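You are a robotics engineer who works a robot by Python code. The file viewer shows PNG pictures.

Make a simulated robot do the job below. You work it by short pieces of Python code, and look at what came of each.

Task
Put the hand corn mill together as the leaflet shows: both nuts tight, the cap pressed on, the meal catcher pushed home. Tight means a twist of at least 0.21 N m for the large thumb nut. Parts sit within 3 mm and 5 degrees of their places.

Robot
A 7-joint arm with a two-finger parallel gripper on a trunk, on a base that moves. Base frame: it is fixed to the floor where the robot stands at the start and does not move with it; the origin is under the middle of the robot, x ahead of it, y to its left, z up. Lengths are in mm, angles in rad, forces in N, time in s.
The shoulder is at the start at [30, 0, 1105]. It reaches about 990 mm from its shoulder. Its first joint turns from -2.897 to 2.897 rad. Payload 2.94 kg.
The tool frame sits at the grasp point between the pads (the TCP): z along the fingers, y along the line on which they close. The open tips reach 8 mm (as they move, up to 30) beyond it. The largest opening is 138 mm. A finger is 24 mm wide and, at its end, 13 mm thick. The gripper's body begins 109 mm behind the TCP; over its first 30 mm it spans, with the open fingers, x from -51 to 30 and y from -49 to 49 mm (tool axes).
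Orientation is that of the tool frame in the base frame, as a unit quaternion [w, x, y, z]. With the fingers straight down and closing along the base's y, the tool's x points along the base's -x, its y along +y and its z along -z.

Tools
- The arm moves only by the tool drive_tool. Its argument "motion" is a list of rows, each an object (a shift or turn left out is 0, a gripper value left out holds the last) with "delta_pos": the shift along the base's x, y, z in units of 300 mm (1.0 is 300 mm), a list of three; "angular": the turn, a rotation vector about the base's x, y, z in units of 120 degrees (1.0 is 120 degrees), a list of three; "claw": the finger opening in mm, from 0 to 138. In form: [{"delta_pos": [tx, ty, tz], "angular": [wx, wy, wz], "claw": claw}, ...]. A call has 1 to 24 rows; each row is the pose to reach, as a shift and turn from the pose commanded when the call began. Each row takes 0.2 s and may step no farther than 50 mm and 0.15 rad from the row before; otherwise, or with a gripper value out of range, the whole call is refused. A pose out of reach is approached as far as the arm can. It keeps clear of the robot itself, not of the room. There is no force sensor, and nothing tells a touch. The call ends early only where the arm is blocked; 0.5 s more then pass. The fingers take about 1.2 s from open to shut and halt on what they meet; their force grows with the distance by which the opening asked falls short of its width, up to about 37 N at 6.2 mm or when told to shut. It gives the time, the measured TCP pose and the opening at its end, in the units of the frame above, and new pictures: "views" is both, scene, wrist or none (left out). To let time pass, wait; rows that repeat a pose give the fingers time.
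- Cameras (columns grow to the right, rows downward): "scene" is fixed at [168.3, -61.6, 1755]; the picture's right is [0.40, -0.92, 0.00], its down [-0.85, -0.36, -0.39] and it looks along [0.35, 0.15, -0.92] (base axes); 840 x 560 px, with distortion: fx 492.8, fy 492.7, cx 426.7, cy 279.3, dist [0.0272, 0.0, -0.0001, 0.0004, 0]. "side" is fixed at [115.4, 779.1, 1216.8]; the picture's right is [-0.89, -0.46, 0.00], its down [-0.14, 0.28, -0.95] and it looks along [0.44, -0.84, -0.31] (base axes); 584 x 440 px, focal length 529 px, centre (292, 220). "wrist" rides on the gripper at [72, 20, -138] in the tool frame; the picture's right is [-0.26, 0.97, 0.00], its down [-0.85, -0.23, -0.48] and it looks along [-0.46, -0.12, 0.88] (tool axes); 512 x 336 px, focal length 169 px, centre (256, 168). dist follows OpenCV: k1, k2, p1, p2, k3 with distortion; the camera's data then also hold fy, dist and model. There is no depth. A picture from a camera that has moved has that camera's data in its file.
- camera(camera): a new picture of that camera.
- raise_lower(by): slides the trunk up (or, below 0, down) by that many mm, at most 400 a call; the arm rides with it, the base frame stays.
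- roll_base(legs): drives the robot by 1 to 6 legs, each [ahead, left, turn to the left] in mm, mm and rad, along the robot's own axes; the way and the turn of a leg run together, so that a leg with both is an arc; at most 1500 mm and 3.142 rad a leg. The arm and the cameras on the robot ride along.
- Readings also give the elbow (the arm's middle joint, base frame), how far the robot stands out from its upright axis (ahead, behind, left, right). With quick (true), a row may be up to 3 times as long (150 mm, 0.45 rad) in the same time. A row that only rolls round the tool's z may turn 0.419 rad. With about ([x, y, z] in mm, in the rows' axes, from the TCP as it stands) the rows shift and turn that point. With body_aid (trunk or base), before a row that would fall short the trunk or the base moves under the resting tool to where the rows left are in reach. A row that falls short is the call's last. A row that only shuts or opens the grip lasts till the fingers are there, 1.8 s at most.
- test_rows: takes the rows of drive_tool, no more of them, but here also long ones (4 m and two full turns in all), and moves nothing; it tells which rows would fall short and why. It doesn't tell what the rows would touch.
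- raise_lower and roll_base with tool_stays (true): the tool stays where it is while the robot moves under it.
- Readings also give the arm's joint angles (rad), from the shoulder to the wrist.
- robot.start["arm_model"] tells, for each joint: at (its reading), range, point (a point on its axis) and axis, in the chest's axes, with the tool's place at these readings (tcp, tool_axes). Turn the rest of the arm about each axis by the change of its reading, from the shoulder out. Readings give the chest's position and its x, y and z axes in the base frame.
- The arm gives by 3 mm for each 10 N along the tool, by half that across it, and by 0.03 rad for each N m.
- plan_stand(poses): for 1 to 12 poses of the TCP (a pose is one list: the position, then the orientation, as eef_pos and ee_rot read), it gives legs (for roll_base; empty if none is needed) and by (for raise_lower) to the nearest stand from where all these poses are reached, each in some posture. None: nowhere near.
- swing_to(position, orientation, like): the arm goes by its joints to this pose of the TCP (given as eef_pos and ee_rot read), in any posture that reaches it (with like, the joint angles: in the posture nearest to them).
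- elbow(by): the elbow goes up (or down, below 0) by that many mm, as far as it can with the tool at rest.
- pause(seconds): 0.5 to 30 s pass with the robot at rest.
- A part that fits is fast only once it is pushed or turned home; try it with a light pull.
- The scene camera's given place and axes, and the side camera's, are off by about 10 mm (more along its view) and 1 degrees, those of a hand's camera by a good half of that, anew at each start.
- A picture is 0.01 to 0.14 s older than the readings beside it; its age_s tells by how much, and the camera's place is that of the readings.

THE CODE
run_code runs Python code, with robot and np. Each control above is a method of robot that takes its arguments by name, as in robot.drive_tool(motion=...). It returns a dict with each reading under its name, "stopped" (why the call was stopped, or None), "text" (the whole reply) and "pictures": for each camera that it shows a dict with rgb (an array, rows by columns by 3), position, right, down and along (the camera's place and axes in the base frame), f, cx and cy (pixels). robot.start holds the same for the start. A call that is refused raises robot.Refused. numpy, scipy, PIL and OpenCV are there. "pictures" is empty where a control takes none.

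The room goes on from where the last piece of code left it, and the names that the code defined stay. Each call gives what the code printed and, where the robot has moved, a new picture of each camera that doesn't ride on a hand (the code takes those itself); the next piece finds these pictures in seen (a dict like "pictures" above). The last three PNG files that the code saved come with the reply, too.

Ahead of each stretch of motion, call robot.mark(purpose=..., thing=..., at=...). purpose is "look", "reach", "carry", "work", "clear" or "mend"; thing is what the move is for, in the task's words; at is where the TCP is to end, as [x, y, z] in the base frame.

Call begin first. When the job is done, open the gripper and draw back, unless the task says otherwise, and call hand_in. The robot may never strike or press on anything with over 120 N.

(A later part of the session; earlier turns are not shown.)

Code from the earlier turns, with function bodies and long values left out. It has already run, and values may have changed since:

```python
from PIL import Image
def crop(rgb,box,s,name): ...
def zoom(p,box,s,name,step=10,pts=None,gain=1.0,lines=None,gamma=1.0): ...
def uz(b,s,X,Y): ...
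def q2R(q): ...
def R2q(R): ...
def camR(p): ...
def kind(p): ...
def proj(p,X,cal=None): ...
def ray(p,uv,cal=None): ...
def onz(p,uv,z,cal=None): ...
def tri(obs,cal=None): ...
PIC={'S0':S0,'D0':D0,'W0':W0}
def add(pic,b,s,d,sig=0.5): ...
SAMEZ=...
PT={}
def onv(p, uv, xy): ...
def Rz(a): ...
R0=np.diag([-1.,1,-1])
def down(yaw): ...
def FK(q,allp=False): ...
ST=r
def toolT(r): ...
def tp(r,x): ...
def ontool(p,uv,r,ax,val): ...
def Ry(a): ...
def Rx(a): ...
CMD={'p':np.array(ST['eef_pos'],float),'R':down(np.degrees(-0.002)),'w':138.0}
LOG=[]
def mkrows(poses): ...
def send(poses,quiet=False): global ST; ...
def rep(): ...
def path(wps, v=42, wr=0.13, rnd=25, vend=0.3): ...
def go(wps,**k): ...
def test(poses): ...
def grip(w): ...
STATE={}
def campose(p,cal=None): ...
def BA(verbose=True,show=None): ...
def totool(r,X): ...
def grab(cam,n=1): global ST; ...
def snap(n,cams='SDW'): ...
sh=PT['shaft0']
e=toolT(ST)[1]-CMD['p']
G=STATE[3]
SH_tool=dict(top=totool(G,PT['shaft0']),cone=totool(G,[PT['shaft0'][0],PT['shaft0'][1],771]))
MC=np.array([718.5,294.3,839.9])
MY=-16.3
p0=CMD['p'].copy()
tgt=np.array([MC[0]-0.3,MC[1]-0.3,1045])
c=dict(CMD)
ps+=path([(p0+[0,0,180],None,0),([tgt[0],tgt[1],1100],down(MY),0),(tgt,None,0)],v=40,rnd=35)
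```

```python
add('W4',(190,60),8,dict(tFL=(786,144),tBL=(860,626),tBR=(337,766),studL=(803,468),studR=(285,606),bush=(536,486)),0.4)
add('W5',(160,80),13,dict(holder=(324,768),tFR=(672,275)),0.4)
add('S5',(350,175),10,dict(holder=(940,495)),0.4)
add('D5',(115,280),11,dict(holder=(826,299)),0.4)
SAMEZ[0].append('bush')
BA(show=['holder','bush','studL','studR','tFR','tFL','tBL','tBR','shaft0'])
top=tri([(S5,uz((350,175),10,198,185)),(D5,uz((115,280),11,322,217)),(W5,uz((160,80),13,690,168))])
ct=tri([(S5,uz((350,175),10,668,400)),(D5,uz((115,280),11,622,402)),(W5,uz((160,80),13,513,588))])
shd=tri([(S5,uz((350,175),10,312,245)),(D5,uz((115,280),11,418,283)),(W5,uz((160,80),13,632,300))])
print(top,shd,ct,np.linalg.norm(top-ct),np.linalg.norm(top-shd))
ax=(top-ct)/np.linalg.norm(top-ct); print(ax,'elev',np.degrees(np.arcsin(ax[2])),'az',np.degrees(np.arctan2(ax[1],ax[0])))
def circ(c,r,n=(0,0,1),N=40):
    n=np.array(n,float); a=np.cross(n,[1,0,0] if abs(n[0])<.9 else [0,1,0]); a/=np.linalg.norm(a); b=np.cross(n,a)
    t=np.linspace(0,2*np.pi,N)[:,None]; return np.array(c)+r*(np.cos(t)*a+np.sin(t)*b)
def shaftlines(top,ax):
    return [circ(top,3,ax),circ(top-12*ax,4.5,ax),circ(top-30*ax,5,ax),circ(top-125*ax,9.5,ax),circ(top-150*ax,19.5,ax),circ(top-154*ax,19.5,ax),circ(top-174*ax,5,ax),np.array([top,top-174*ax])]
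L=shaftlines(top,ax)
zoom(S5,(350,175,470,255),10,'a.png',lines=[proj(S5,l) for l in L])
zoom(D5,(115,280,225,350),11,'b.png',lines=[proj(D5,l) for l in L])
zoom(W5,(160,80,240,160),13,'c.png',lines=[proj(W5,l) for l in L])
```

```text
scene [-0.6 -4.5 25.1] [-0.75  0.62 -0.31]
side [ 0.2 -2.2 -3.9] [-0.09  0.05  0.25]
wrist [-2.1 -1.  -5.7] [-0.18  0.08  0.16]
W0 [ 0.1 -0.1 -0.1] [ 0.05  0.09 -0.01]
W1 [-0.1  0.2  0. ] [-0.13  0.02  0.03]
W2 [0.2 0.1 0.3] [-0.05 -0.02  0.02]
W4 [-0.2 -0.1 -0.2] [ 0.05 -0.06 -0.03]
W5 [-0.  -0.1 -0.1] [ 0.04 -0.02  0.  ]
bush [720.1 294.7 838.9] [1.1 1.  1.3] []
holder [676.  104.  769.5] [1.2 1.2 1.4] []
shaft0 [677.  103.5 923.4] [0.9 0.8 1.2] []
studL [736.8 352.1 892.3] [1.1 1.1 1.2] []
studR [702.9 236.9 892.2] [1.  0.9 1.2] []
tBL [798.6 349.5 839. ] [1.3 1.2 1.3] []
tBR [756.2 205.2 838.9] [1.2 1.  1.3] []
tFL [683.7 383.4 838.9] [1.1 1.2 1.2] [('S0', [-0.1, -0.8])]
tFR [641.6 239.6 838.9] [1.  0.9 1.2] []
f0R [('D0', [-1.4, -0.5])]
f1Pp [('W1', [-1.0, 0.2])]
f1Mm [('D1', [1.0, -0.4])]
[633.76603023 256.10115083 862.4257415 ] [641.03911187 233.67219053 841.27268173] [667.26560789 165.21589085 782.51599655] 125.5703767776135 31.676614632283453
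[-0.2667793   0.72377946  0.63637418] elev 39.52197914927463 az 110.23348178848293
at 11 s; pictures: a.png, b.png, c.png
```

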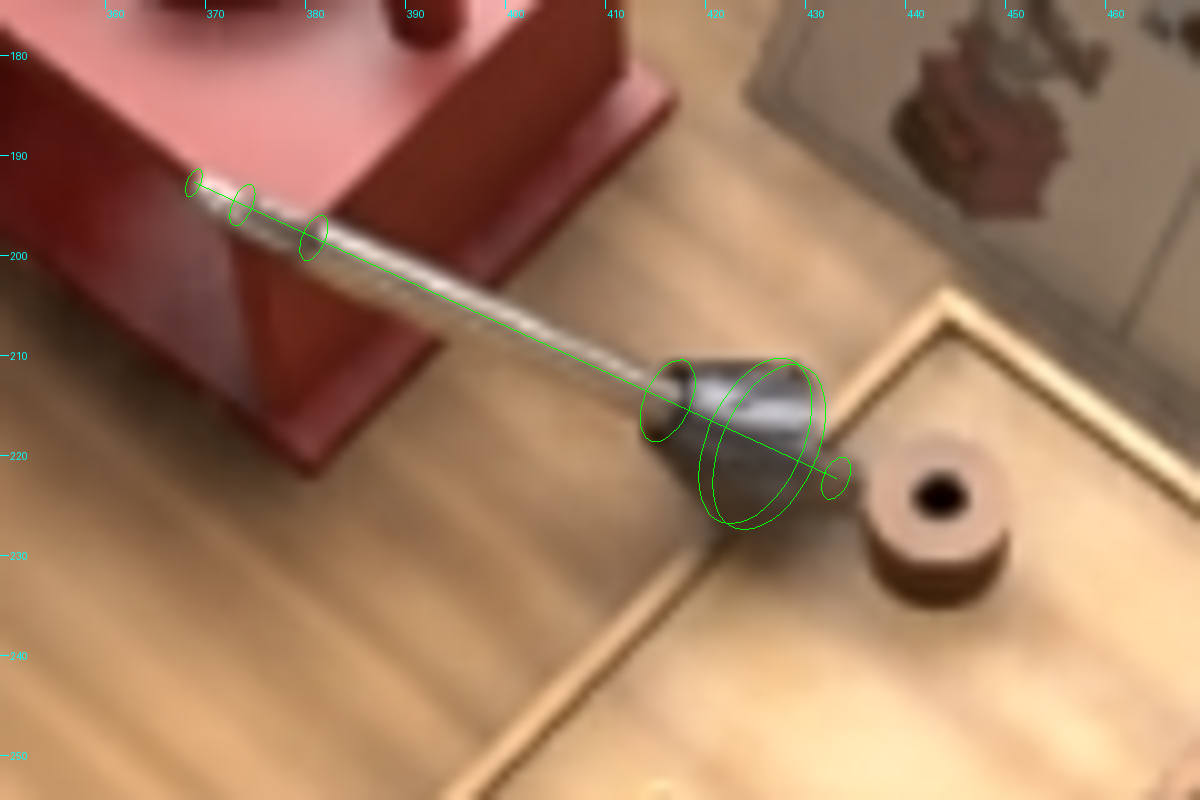

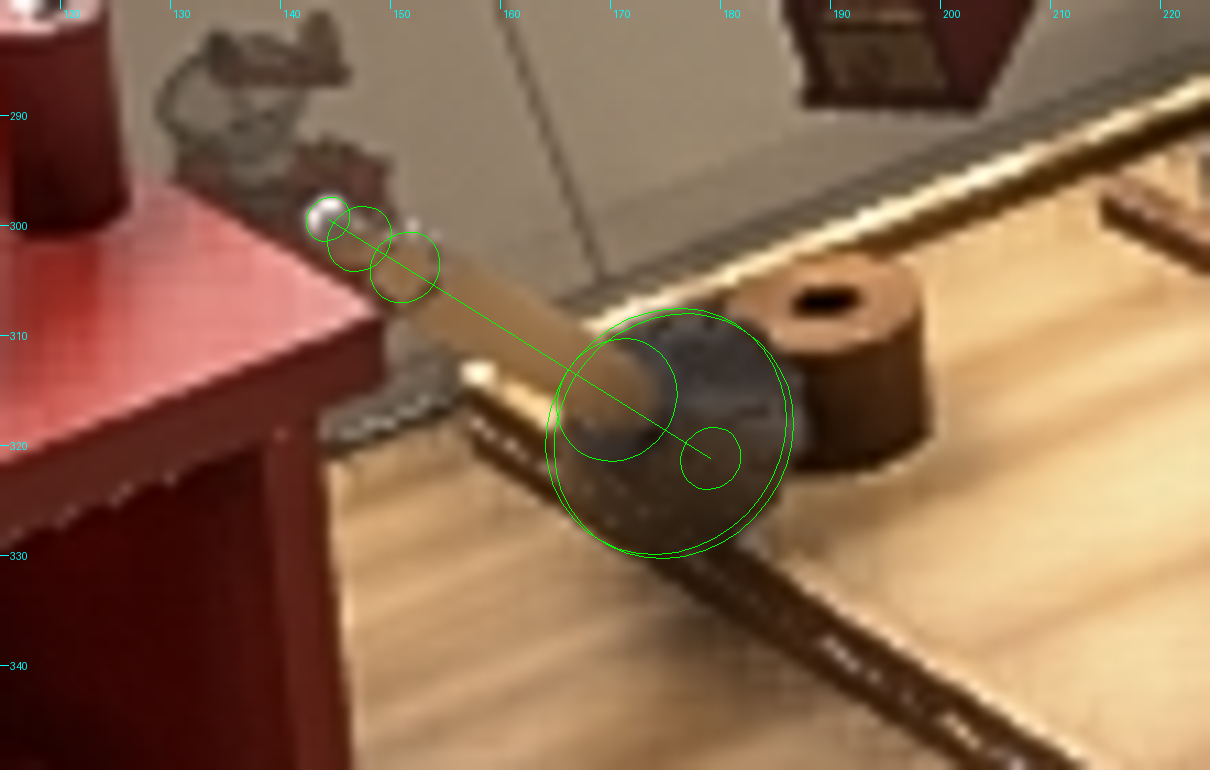

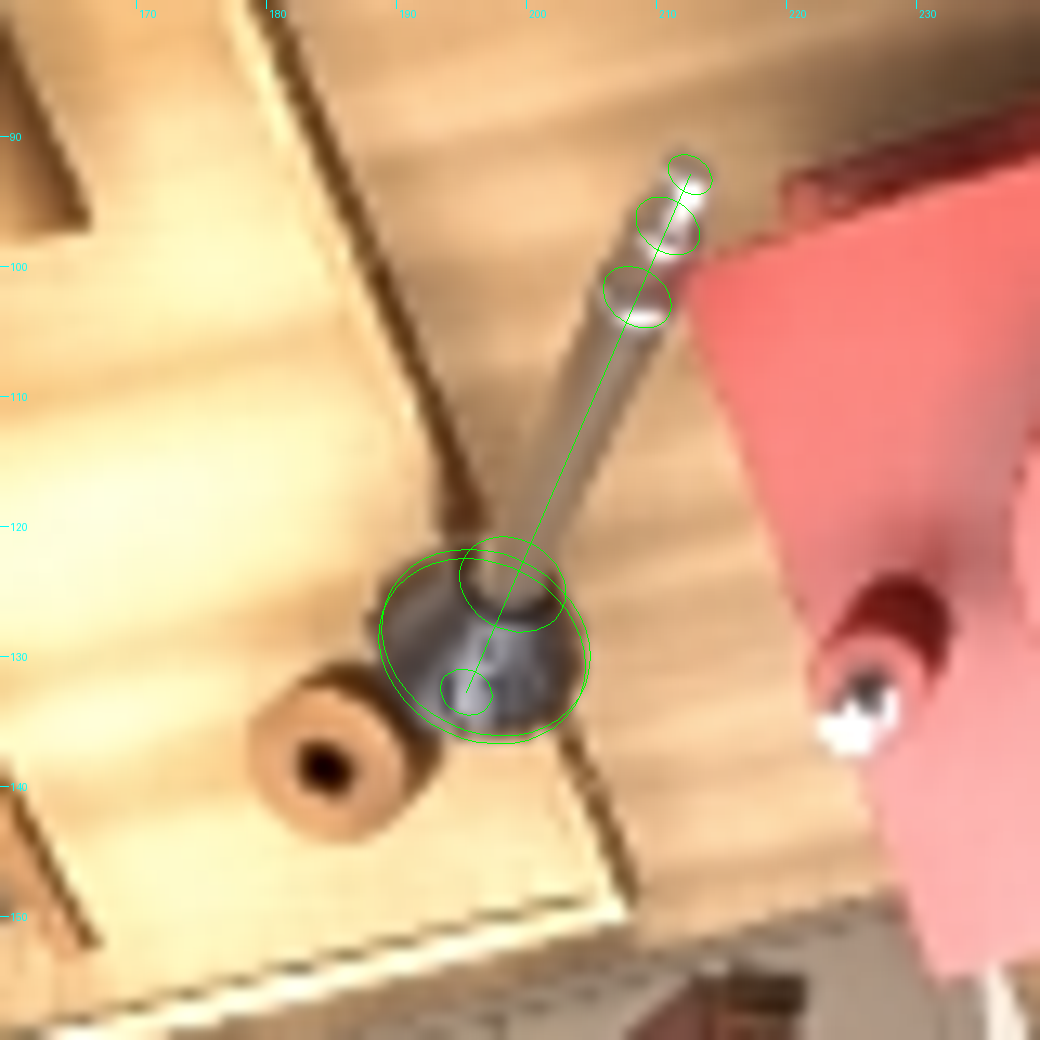

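```python
gp=top-95*ax; print(gp)
tgt=gp+[0,0,12+45]
ps=path([([gp[0],gp[1],960],down(95),30),(tgt,down(110.2),30)],wr=0.145); print(len(ps)); test(ps)
robot.mark(purpose="mend",thing="shaft with the cone burr",at=tgt.tolist())
send(ps,True); snap(6)
L=shaftlines(top,ax)
zoom(W6,(170,50,350,230),6,'c.png',lines=[proj(W6,l) for l in L])
zoom(D6,(95,220,245,350),8,'b.png',lines=[proj(D6,l) for l in L])
```

```text
[659.11006406 187.34210177 801.97019485]
18
every row is in reach
t 14.9 pos [660.1 189.2 860.3] err [1.  1.9 1.3] rot err deg [-0.32 -0.06  0.  ] w 30.1 q [0.248, 0.616, 0.211, 1.854, -0.195, 0.691, -1.847]
at 15 s; pictures: scene, side, c.png, b.png
```

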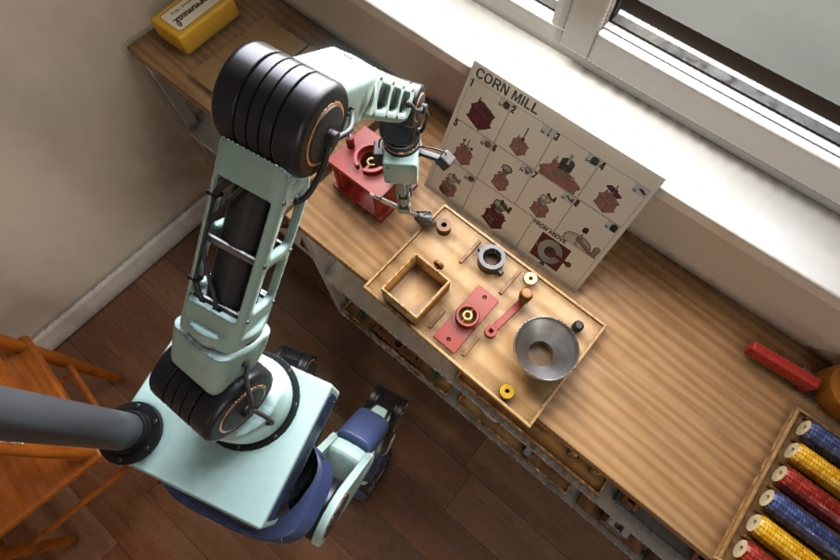

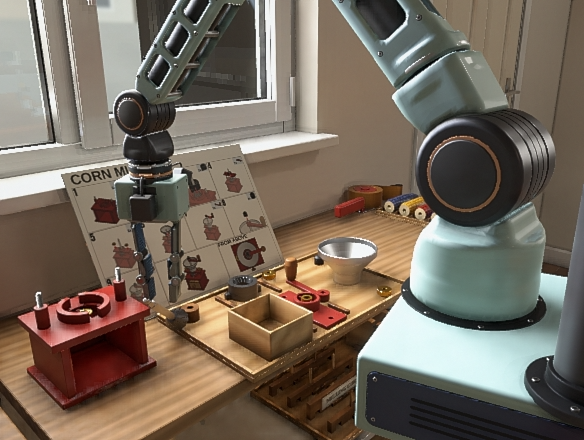

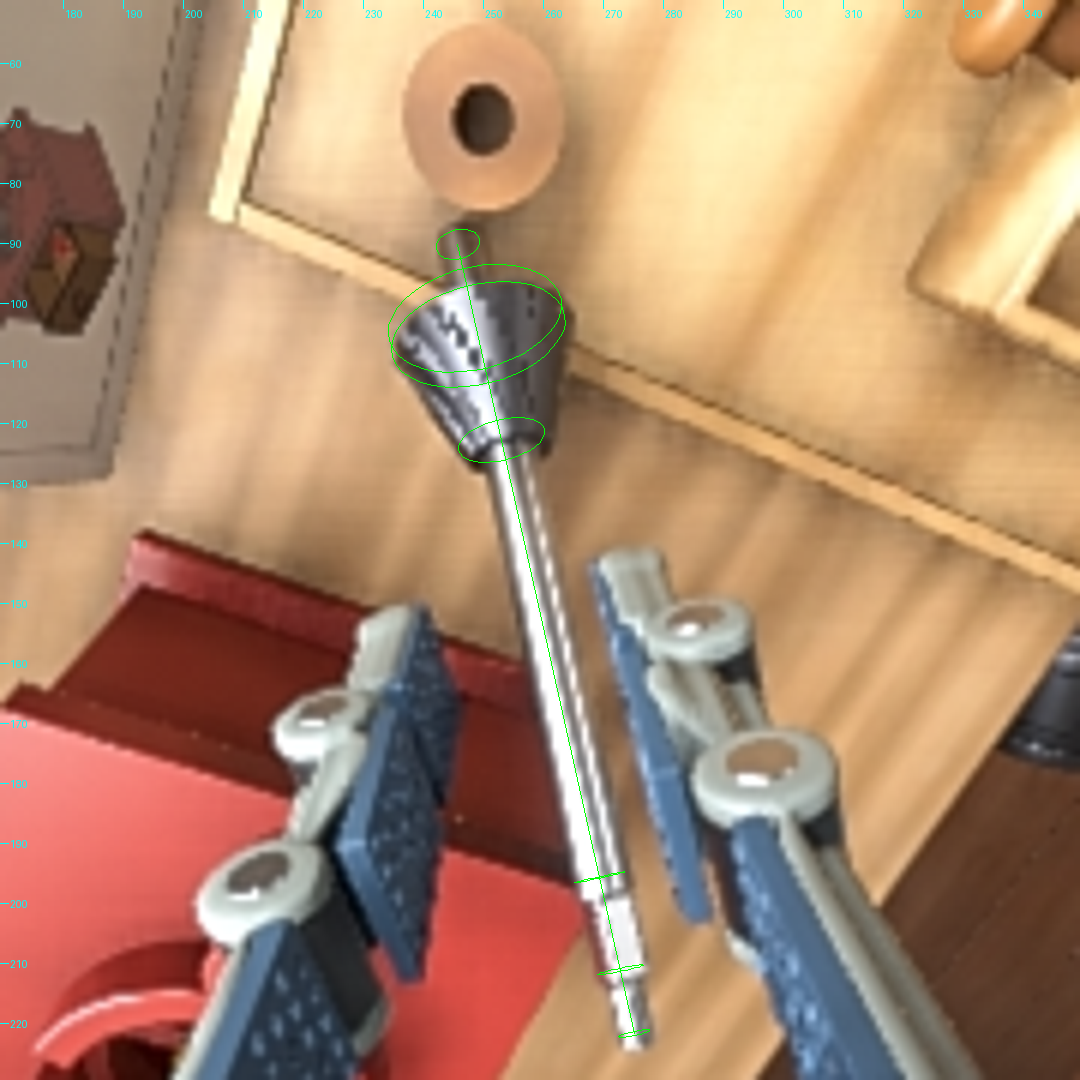

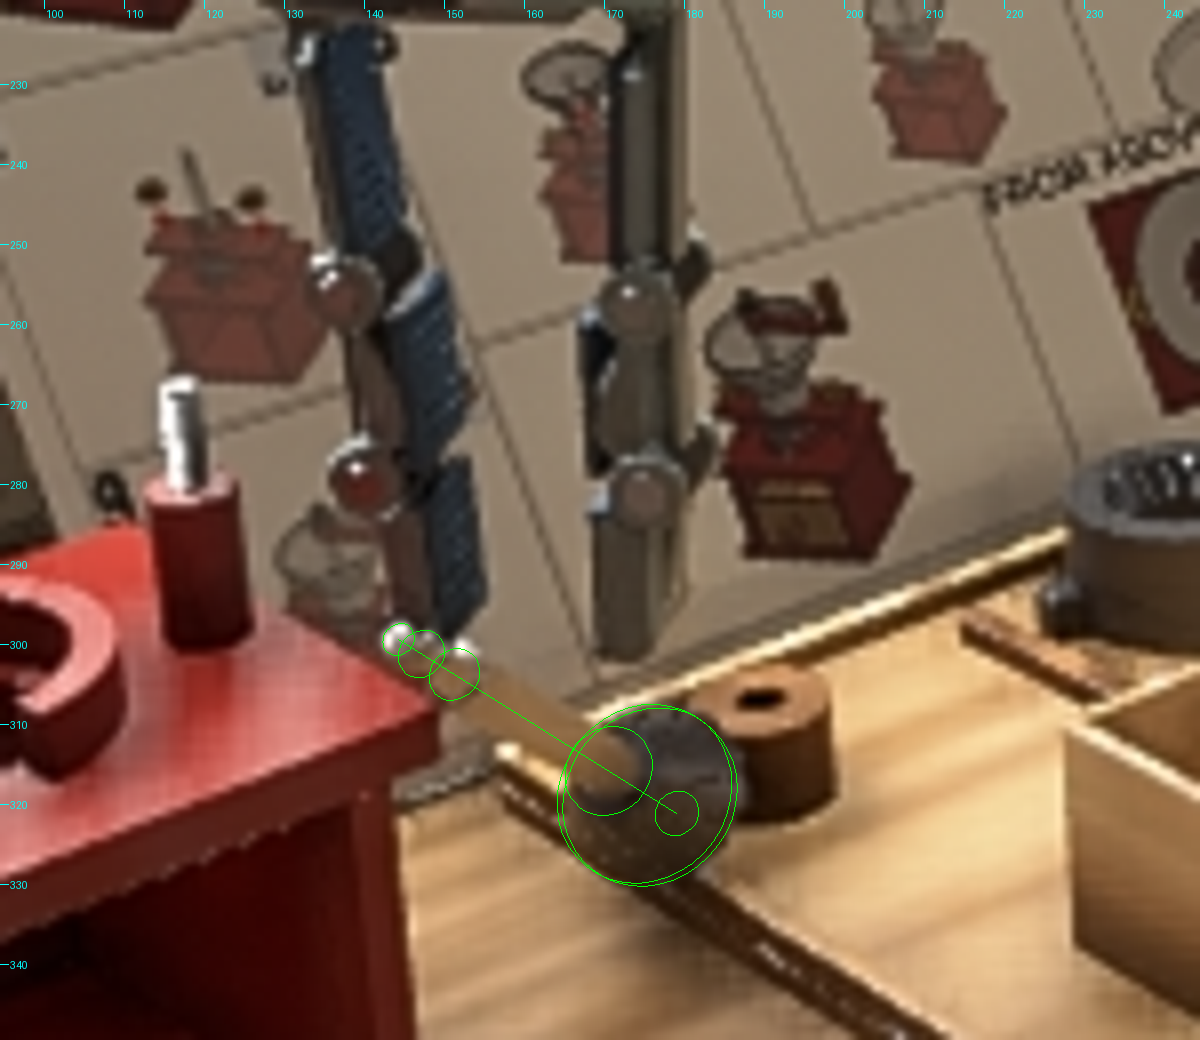

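```python
W6big=zoom(W6,(255,185,290,230),20,'c.png',step=5,gamma=1.5)
def err(): return toolT(ST)[1]-CMD['p']
tgt=gp+[0,0,12]-err()*[0.7,0.7,0.7]+down(110.2)[:,1]*0.7
robot.mark(purpose="mend",thing="shaft with the cone burr",at=tgt.tolist())
ps=path([(tgt,None,28)],v=20)
send(ps+[(tgt,CMD['R'],0),(tgt,CMD['R'],0)],True); snap(7)
zoom(W7,(170,50,350,290),5,'a.png')
zoom(D7,(95,220,245,350),8,'b.png')
```

```text
t 17.1 pos [659.1 186.5 813.1] err [1.3 0.7 0.1] rot err deg [-0.28  0.2  -0.09] w 11.3 q [0.236, 0.709, 0.187, 1.861, -0.225, 0.595, -1.826]
at 17 s; pictures: scene, side, c.png, a.png, b.png
```

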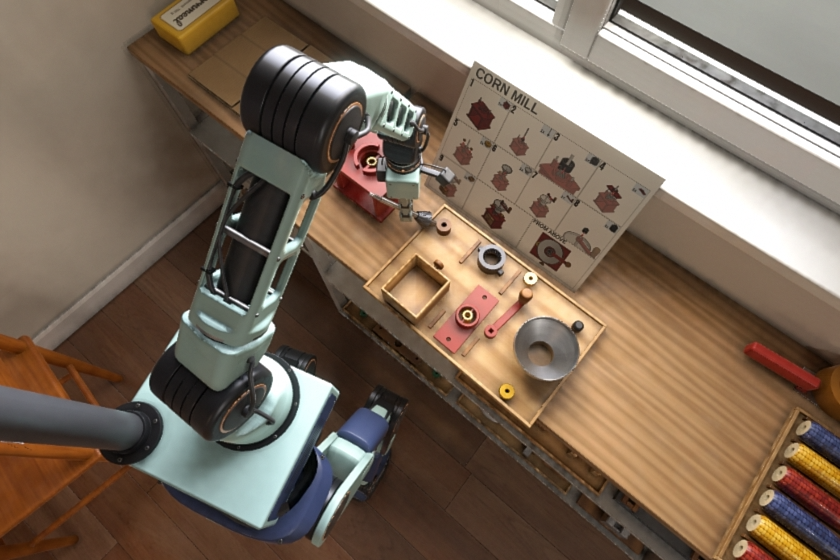

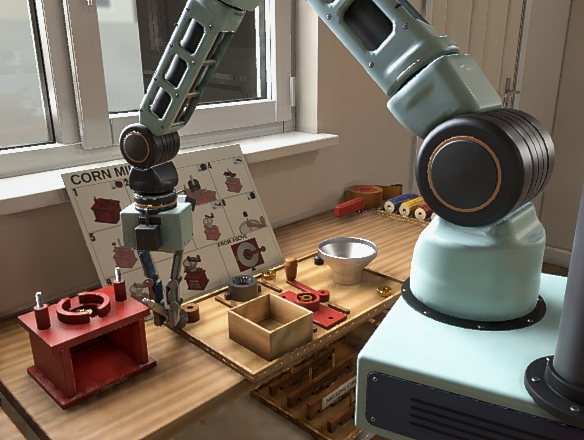

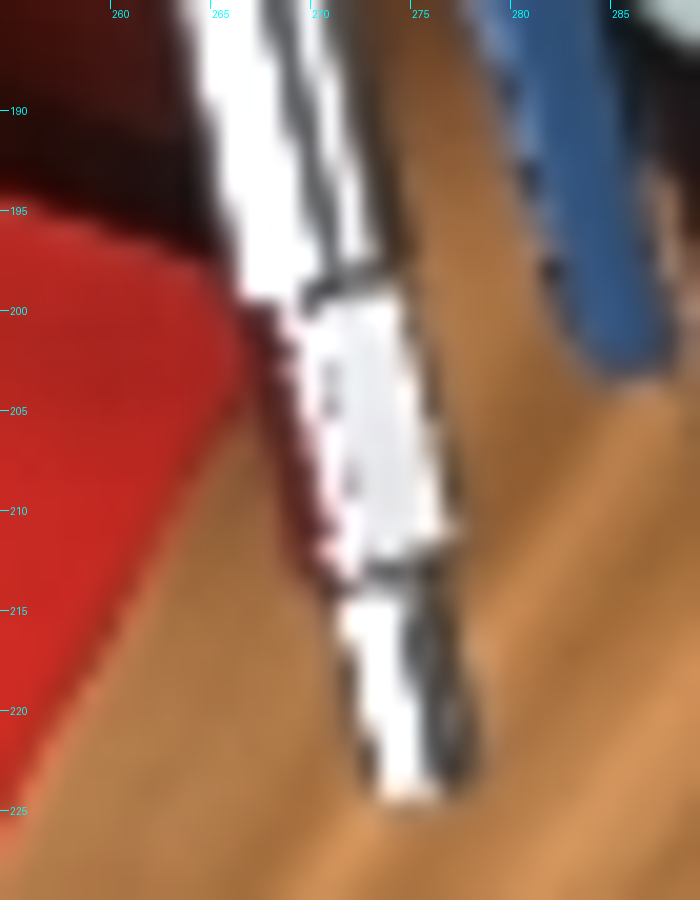

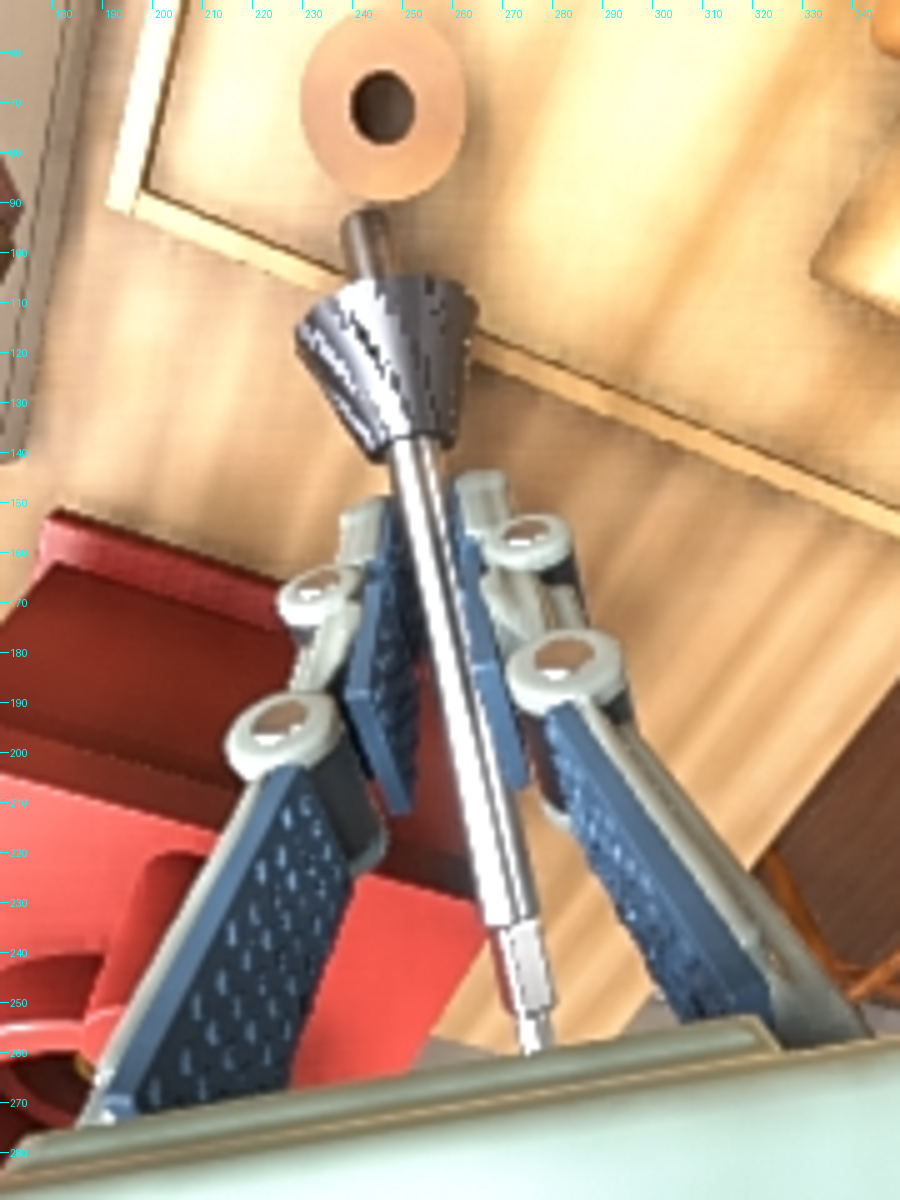

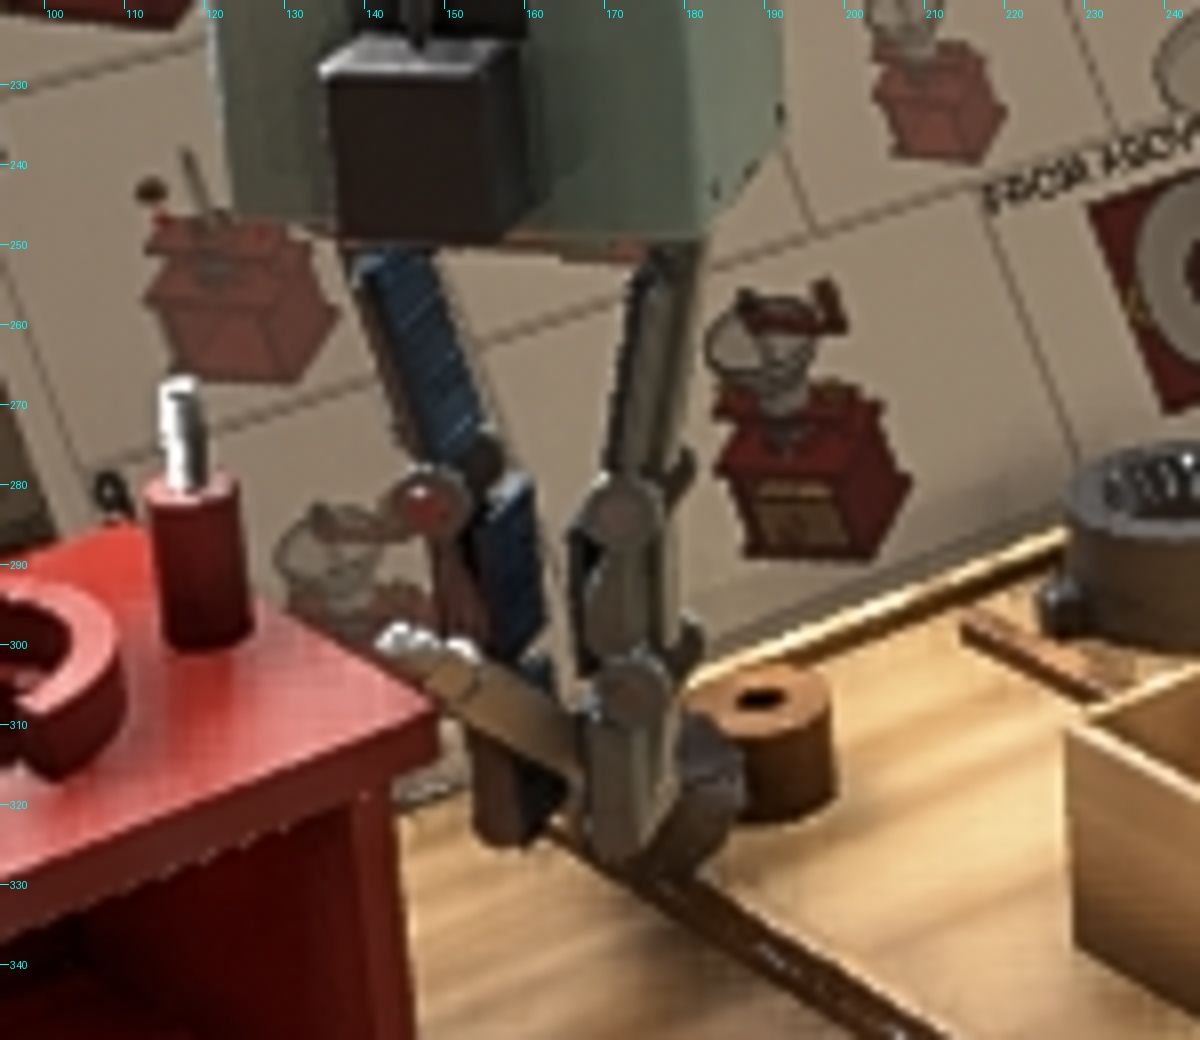

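```python
robot.mark(purpose="mend",thing="shaft with the cone burr",at=(CMD['p']+[0,0,45]).tolist())
send(path([(CMD['p']+[0,0,45],None,0)],v=12),True); snap(8)
a=zoom(W7,(200,70,320,280),5,None); b=zoom(W8,(200,70,320,280),5,None)
im=Image.new('RGB',(1200,1050)); im.paste(a,(0,0)); im.paste(b,(600,0)); im.save('a.png')
```

```text
t 18.6 pos [657.4 186.4 858.1] err [-0.4  0.6  0.1] rot err deg [-0.12  0.23 -0.09] w 11.3 q [0.262, 0.614, 0.22, 1.861, -0.202, 0.688, -1.847]
at 19 s; pictures: scene, side, a.png
```

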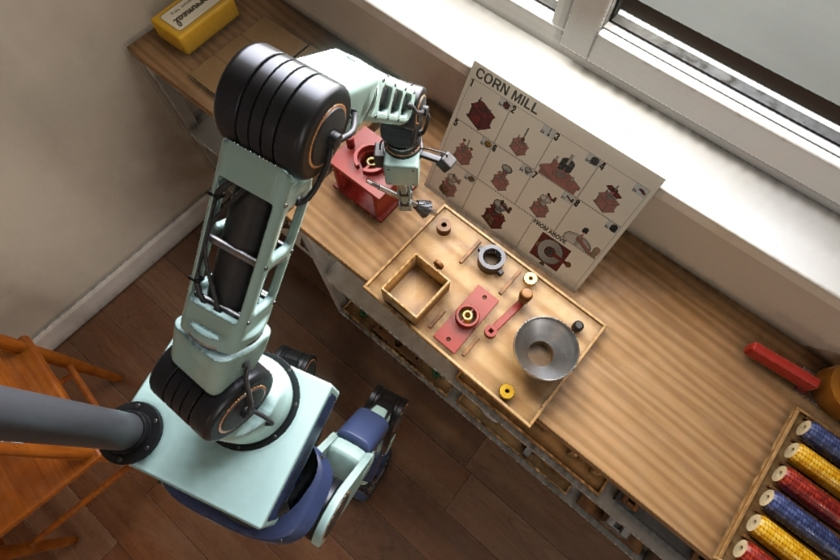

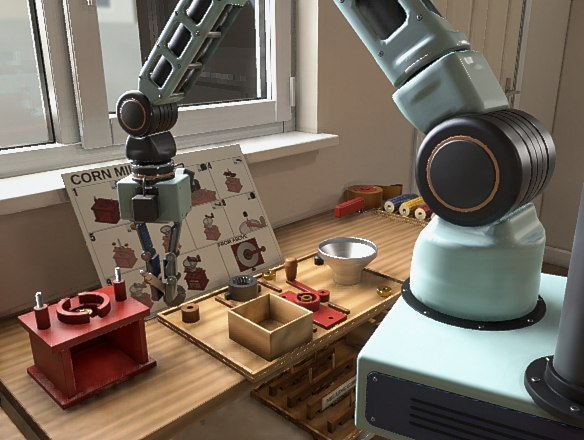

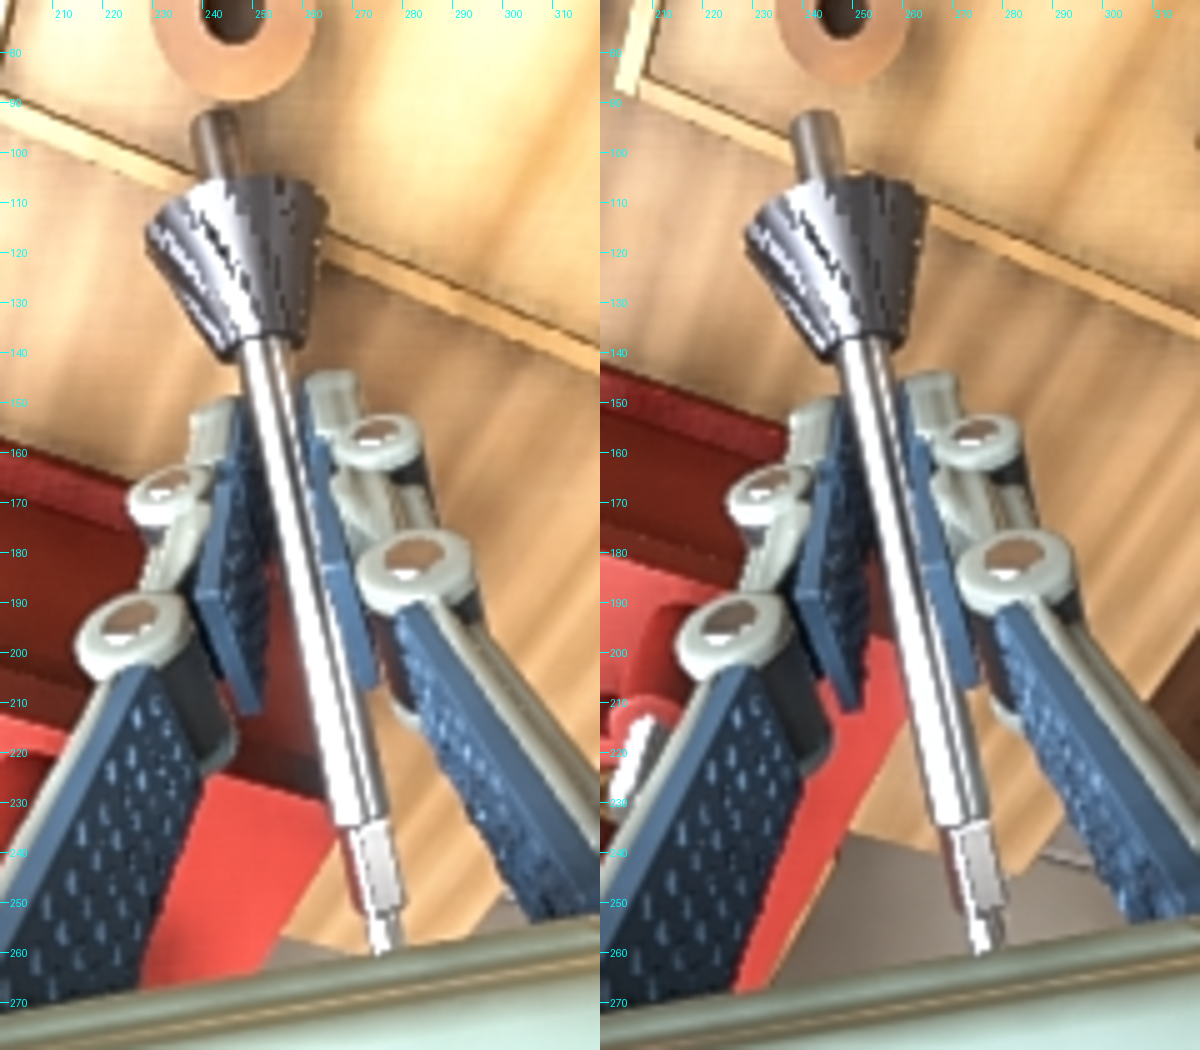

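```python
R7,t7=toolT(STATE[7]); top_t=totool(STATE[7],top); ax_t=ax@R7; top_t[1]=0; ax_t[1]=0; ax_t/=np.linalg.norm(ax_t)
tip_t=top_t-177*ax_t; beta=np.degrees(np.arccos(-ax_t[2])); print(top_t,ax_t,beta)
def tilted(yaw,b): return Rz(yaw)@Ry(-b)@R0     # fingers lean towards the yaw's direction, camera on the low side
print(tilted(95,beta)@ax_t)
MC=np.array([720.0,294.6,839.0])
Rf=tilted(95,beta)
def tcp_for(X,R,xt): return np.array(X,float)-R@xt
w1=tcp_for([668,185,895],tilted(103,beta*0.7),tip_t); w2=tcp_for([MC[0],MC[1],925],Rf,tip_t); w3=tcp_for([MC[0],MC[1],862],Rf,tip_t)
ps=path([(w1,tilted(103,beta*0.7),0),(w2,Rf,0),(w3,Rf,0)],v=24,wr=0.09,rnd=30); print(len(ps)); test(ps)
print(np.array([p[0]+p[1]@tip_t for p in ps]).round())
```

```text
[-73.89838687   0.         -49.58000547] [-0.76919681  0.         -0.63901195] 50.28181756263636
[ 0. -0.  1.]
17
every row is in reach
[[679. 130. 800.]
 [677. 136. 809.]
 [676. 143. 822.]
 [674. 150. 835.]
 [673. 158. 848.]
 [671. 166. 862.]
 [670. 175. 877.]
 [670. 186. 890.]
 [677. 204. 899.]
 [687. 226. 906.]
 [698. 249. 912.]
 [709. 272. 918.]
 [717. 290. 917.]
 [720. 294. 902.]
 [720. 295. 882.]
 [720. 295. 869.]
 [720. 295. 862.]]
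at 19 s; pictures: scene, side
```

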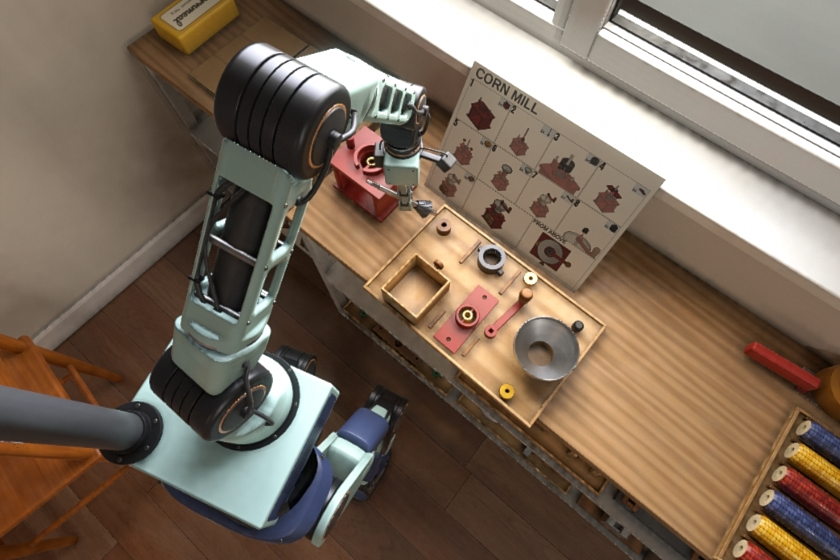

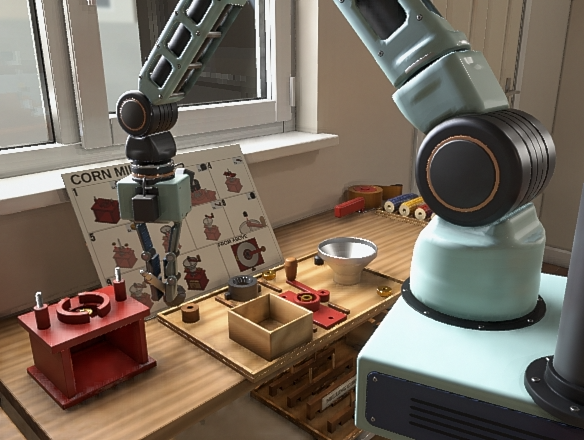

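```python
robot.mark(purpose="carry",thing="shaft with the cone burr",at=w3.tolist())
send(ps,True); snap(9)
def shaftlines(top,ax):
    return [circ(top,3.2,ax),circ(top-12*ax,5.5,ax),circ(top-30*ax,6,ax),circ(top-125*ax,10,ax),circ(top-152*ax,19.5,ax),circ(top-177*ax,5.5,ax),np.array([top,top-177*ax])]
def milllines():
    u=Rz(MY)[:,0]; v=Rz(MY)[:,1]; z=np.array([0,0,1.])
    return [circ(MC,6),circ(MC,10.5),circ(MC+15.5*z,30),circ(MC+15.5*z,37.5),circ(MC+60*v+53.3*z,3.7),circ(MC-60*v+53.3*z,3.7),np.array([MC+a*60*u+b*75*v for a,b in[(1,1),(1,-1),(-1,-1),(-1,1),(1,1)]])]
R,t=toolT(ST); L=shaftlines(tp(ST,top_t),R@ax_t)+milllines(); print(tp(ST,tip_t),R@ax_t)
zoom(W9,(190,50,320,280),5,'a.png',lines=[proj(W9,l) for l in L])
zoom(D9,(20,170,170,340),7,'b.png',lines=[proj(D9,l) for l in L])
zoom(S9,(320,80,440,200),8,'c.png',lines=[proj(S9,l) for l in L])
```

```text
t 22.5 pos [721.9 284.9 949.4] err [ 1.1 -0.6 -1.1] rot err deg [-0.27  0.04  0.04] w 11.3 q [0.606, 0.902, 0.541, 1.438, 0.447, 1.194, -2.082]
[721.03887141 293.52631812 860.88289193] [0.00071083 0.00478795 0.99998829]
at 22 s; pictures: scene, side, a.png, b.png, c.png
```

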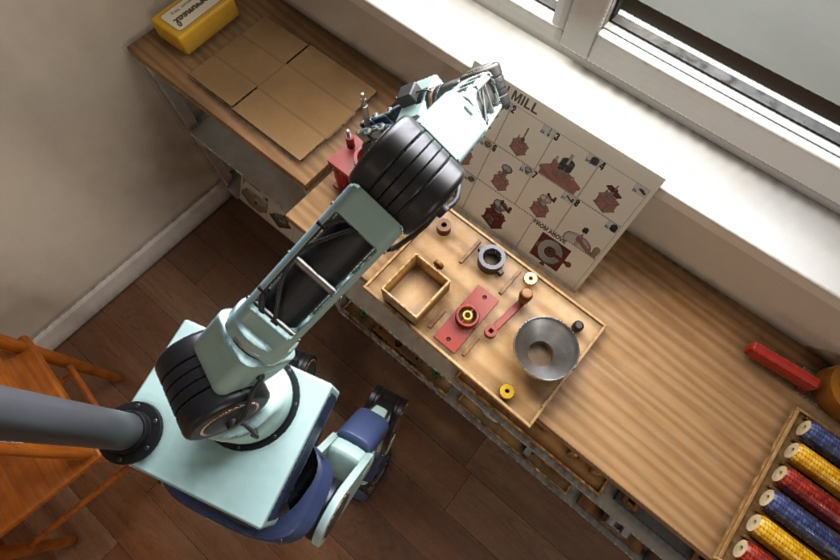

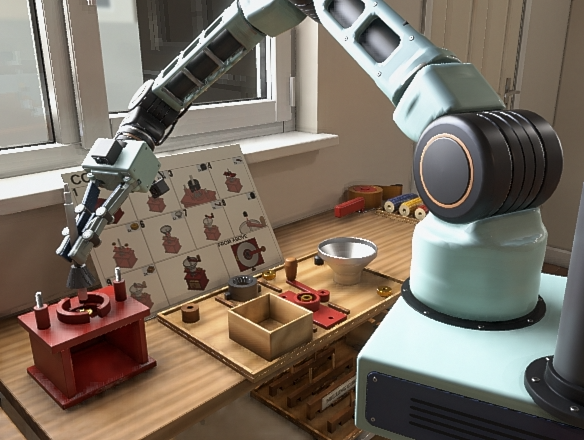

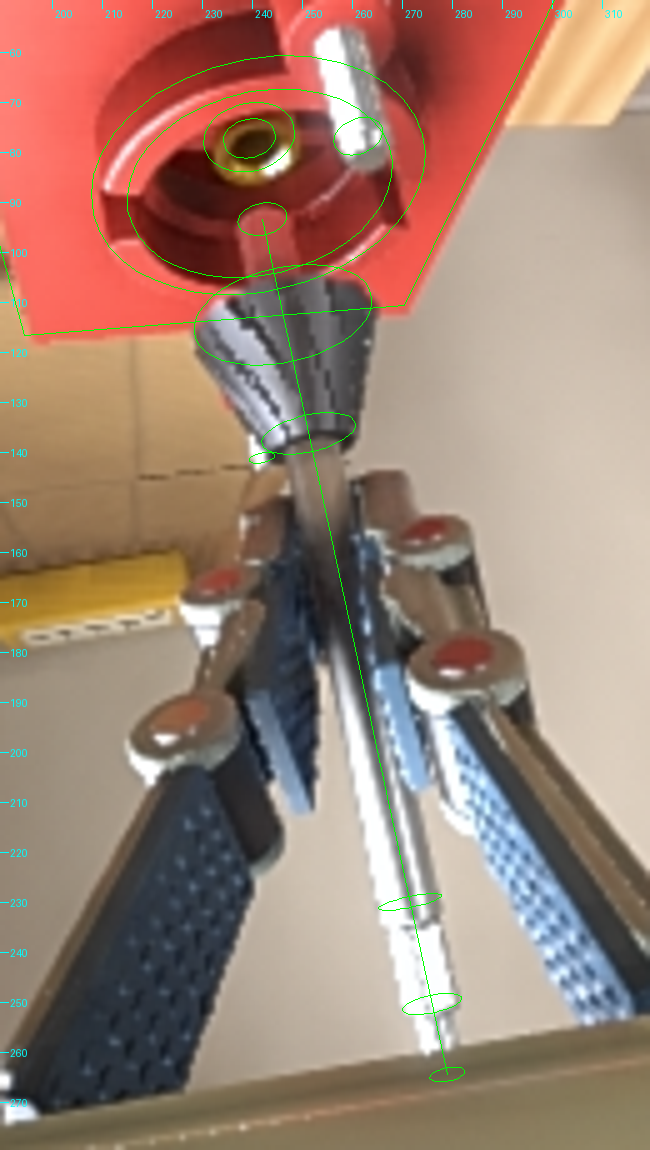

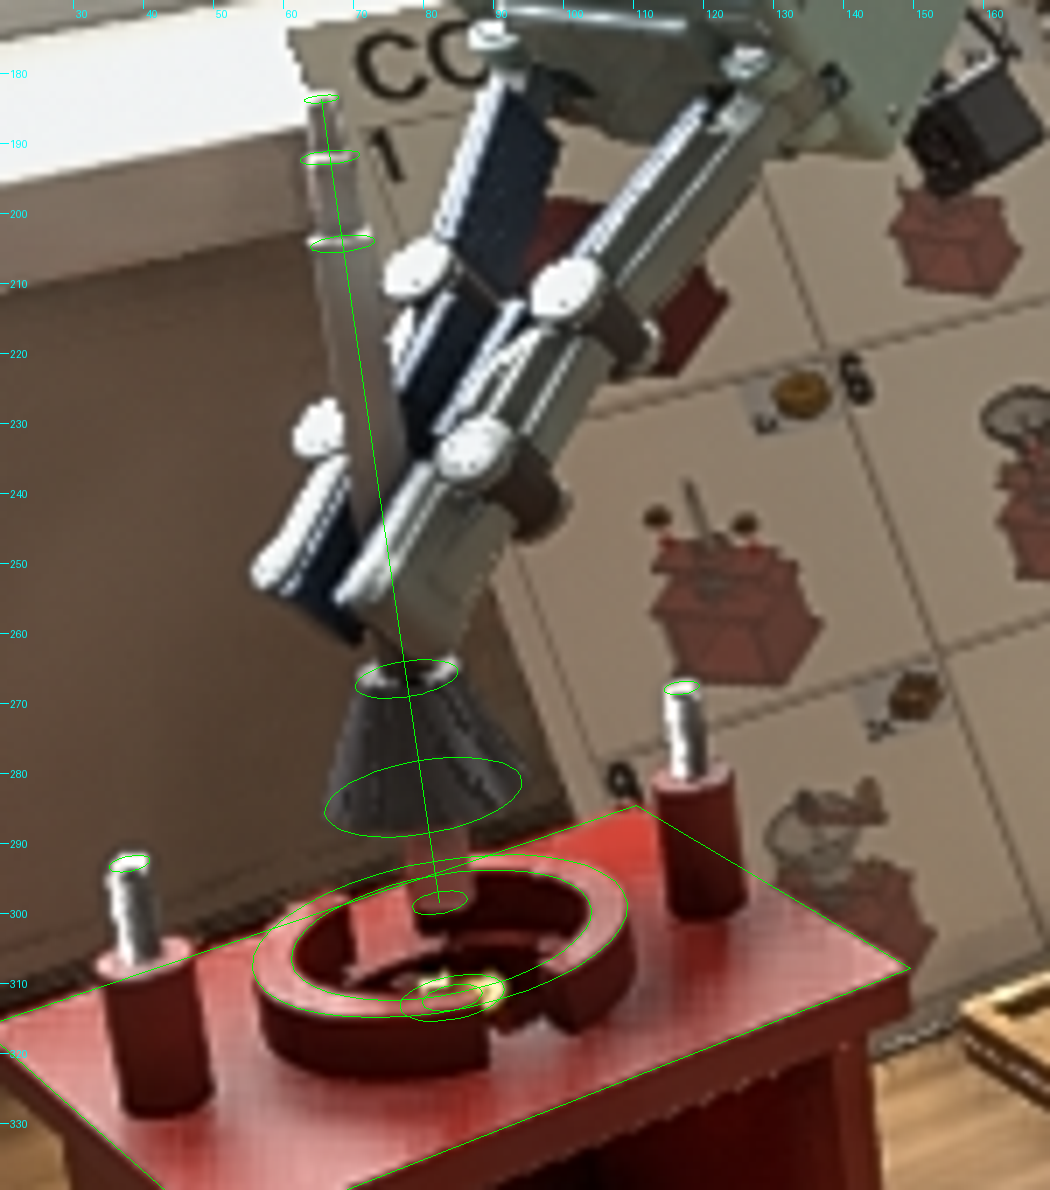

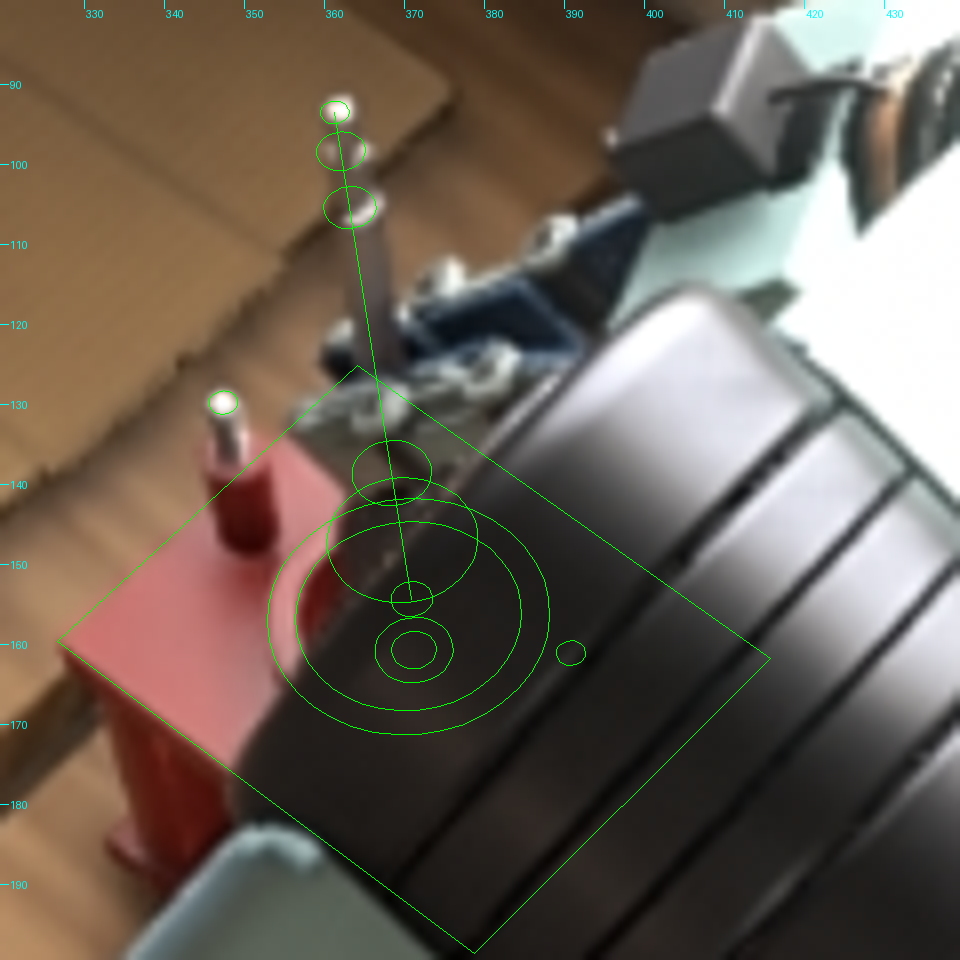

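```python
zoom(W9,(180,20,320,150),9,'a.png')
zoom(W6,(170,50,350,230),6,'b.png')
zoom(D9,(55,255,115,325),16,'c.png',gain=1.5,step=5)
```

```text
at 22 s; pictures: a.png, b.png, c.png
```

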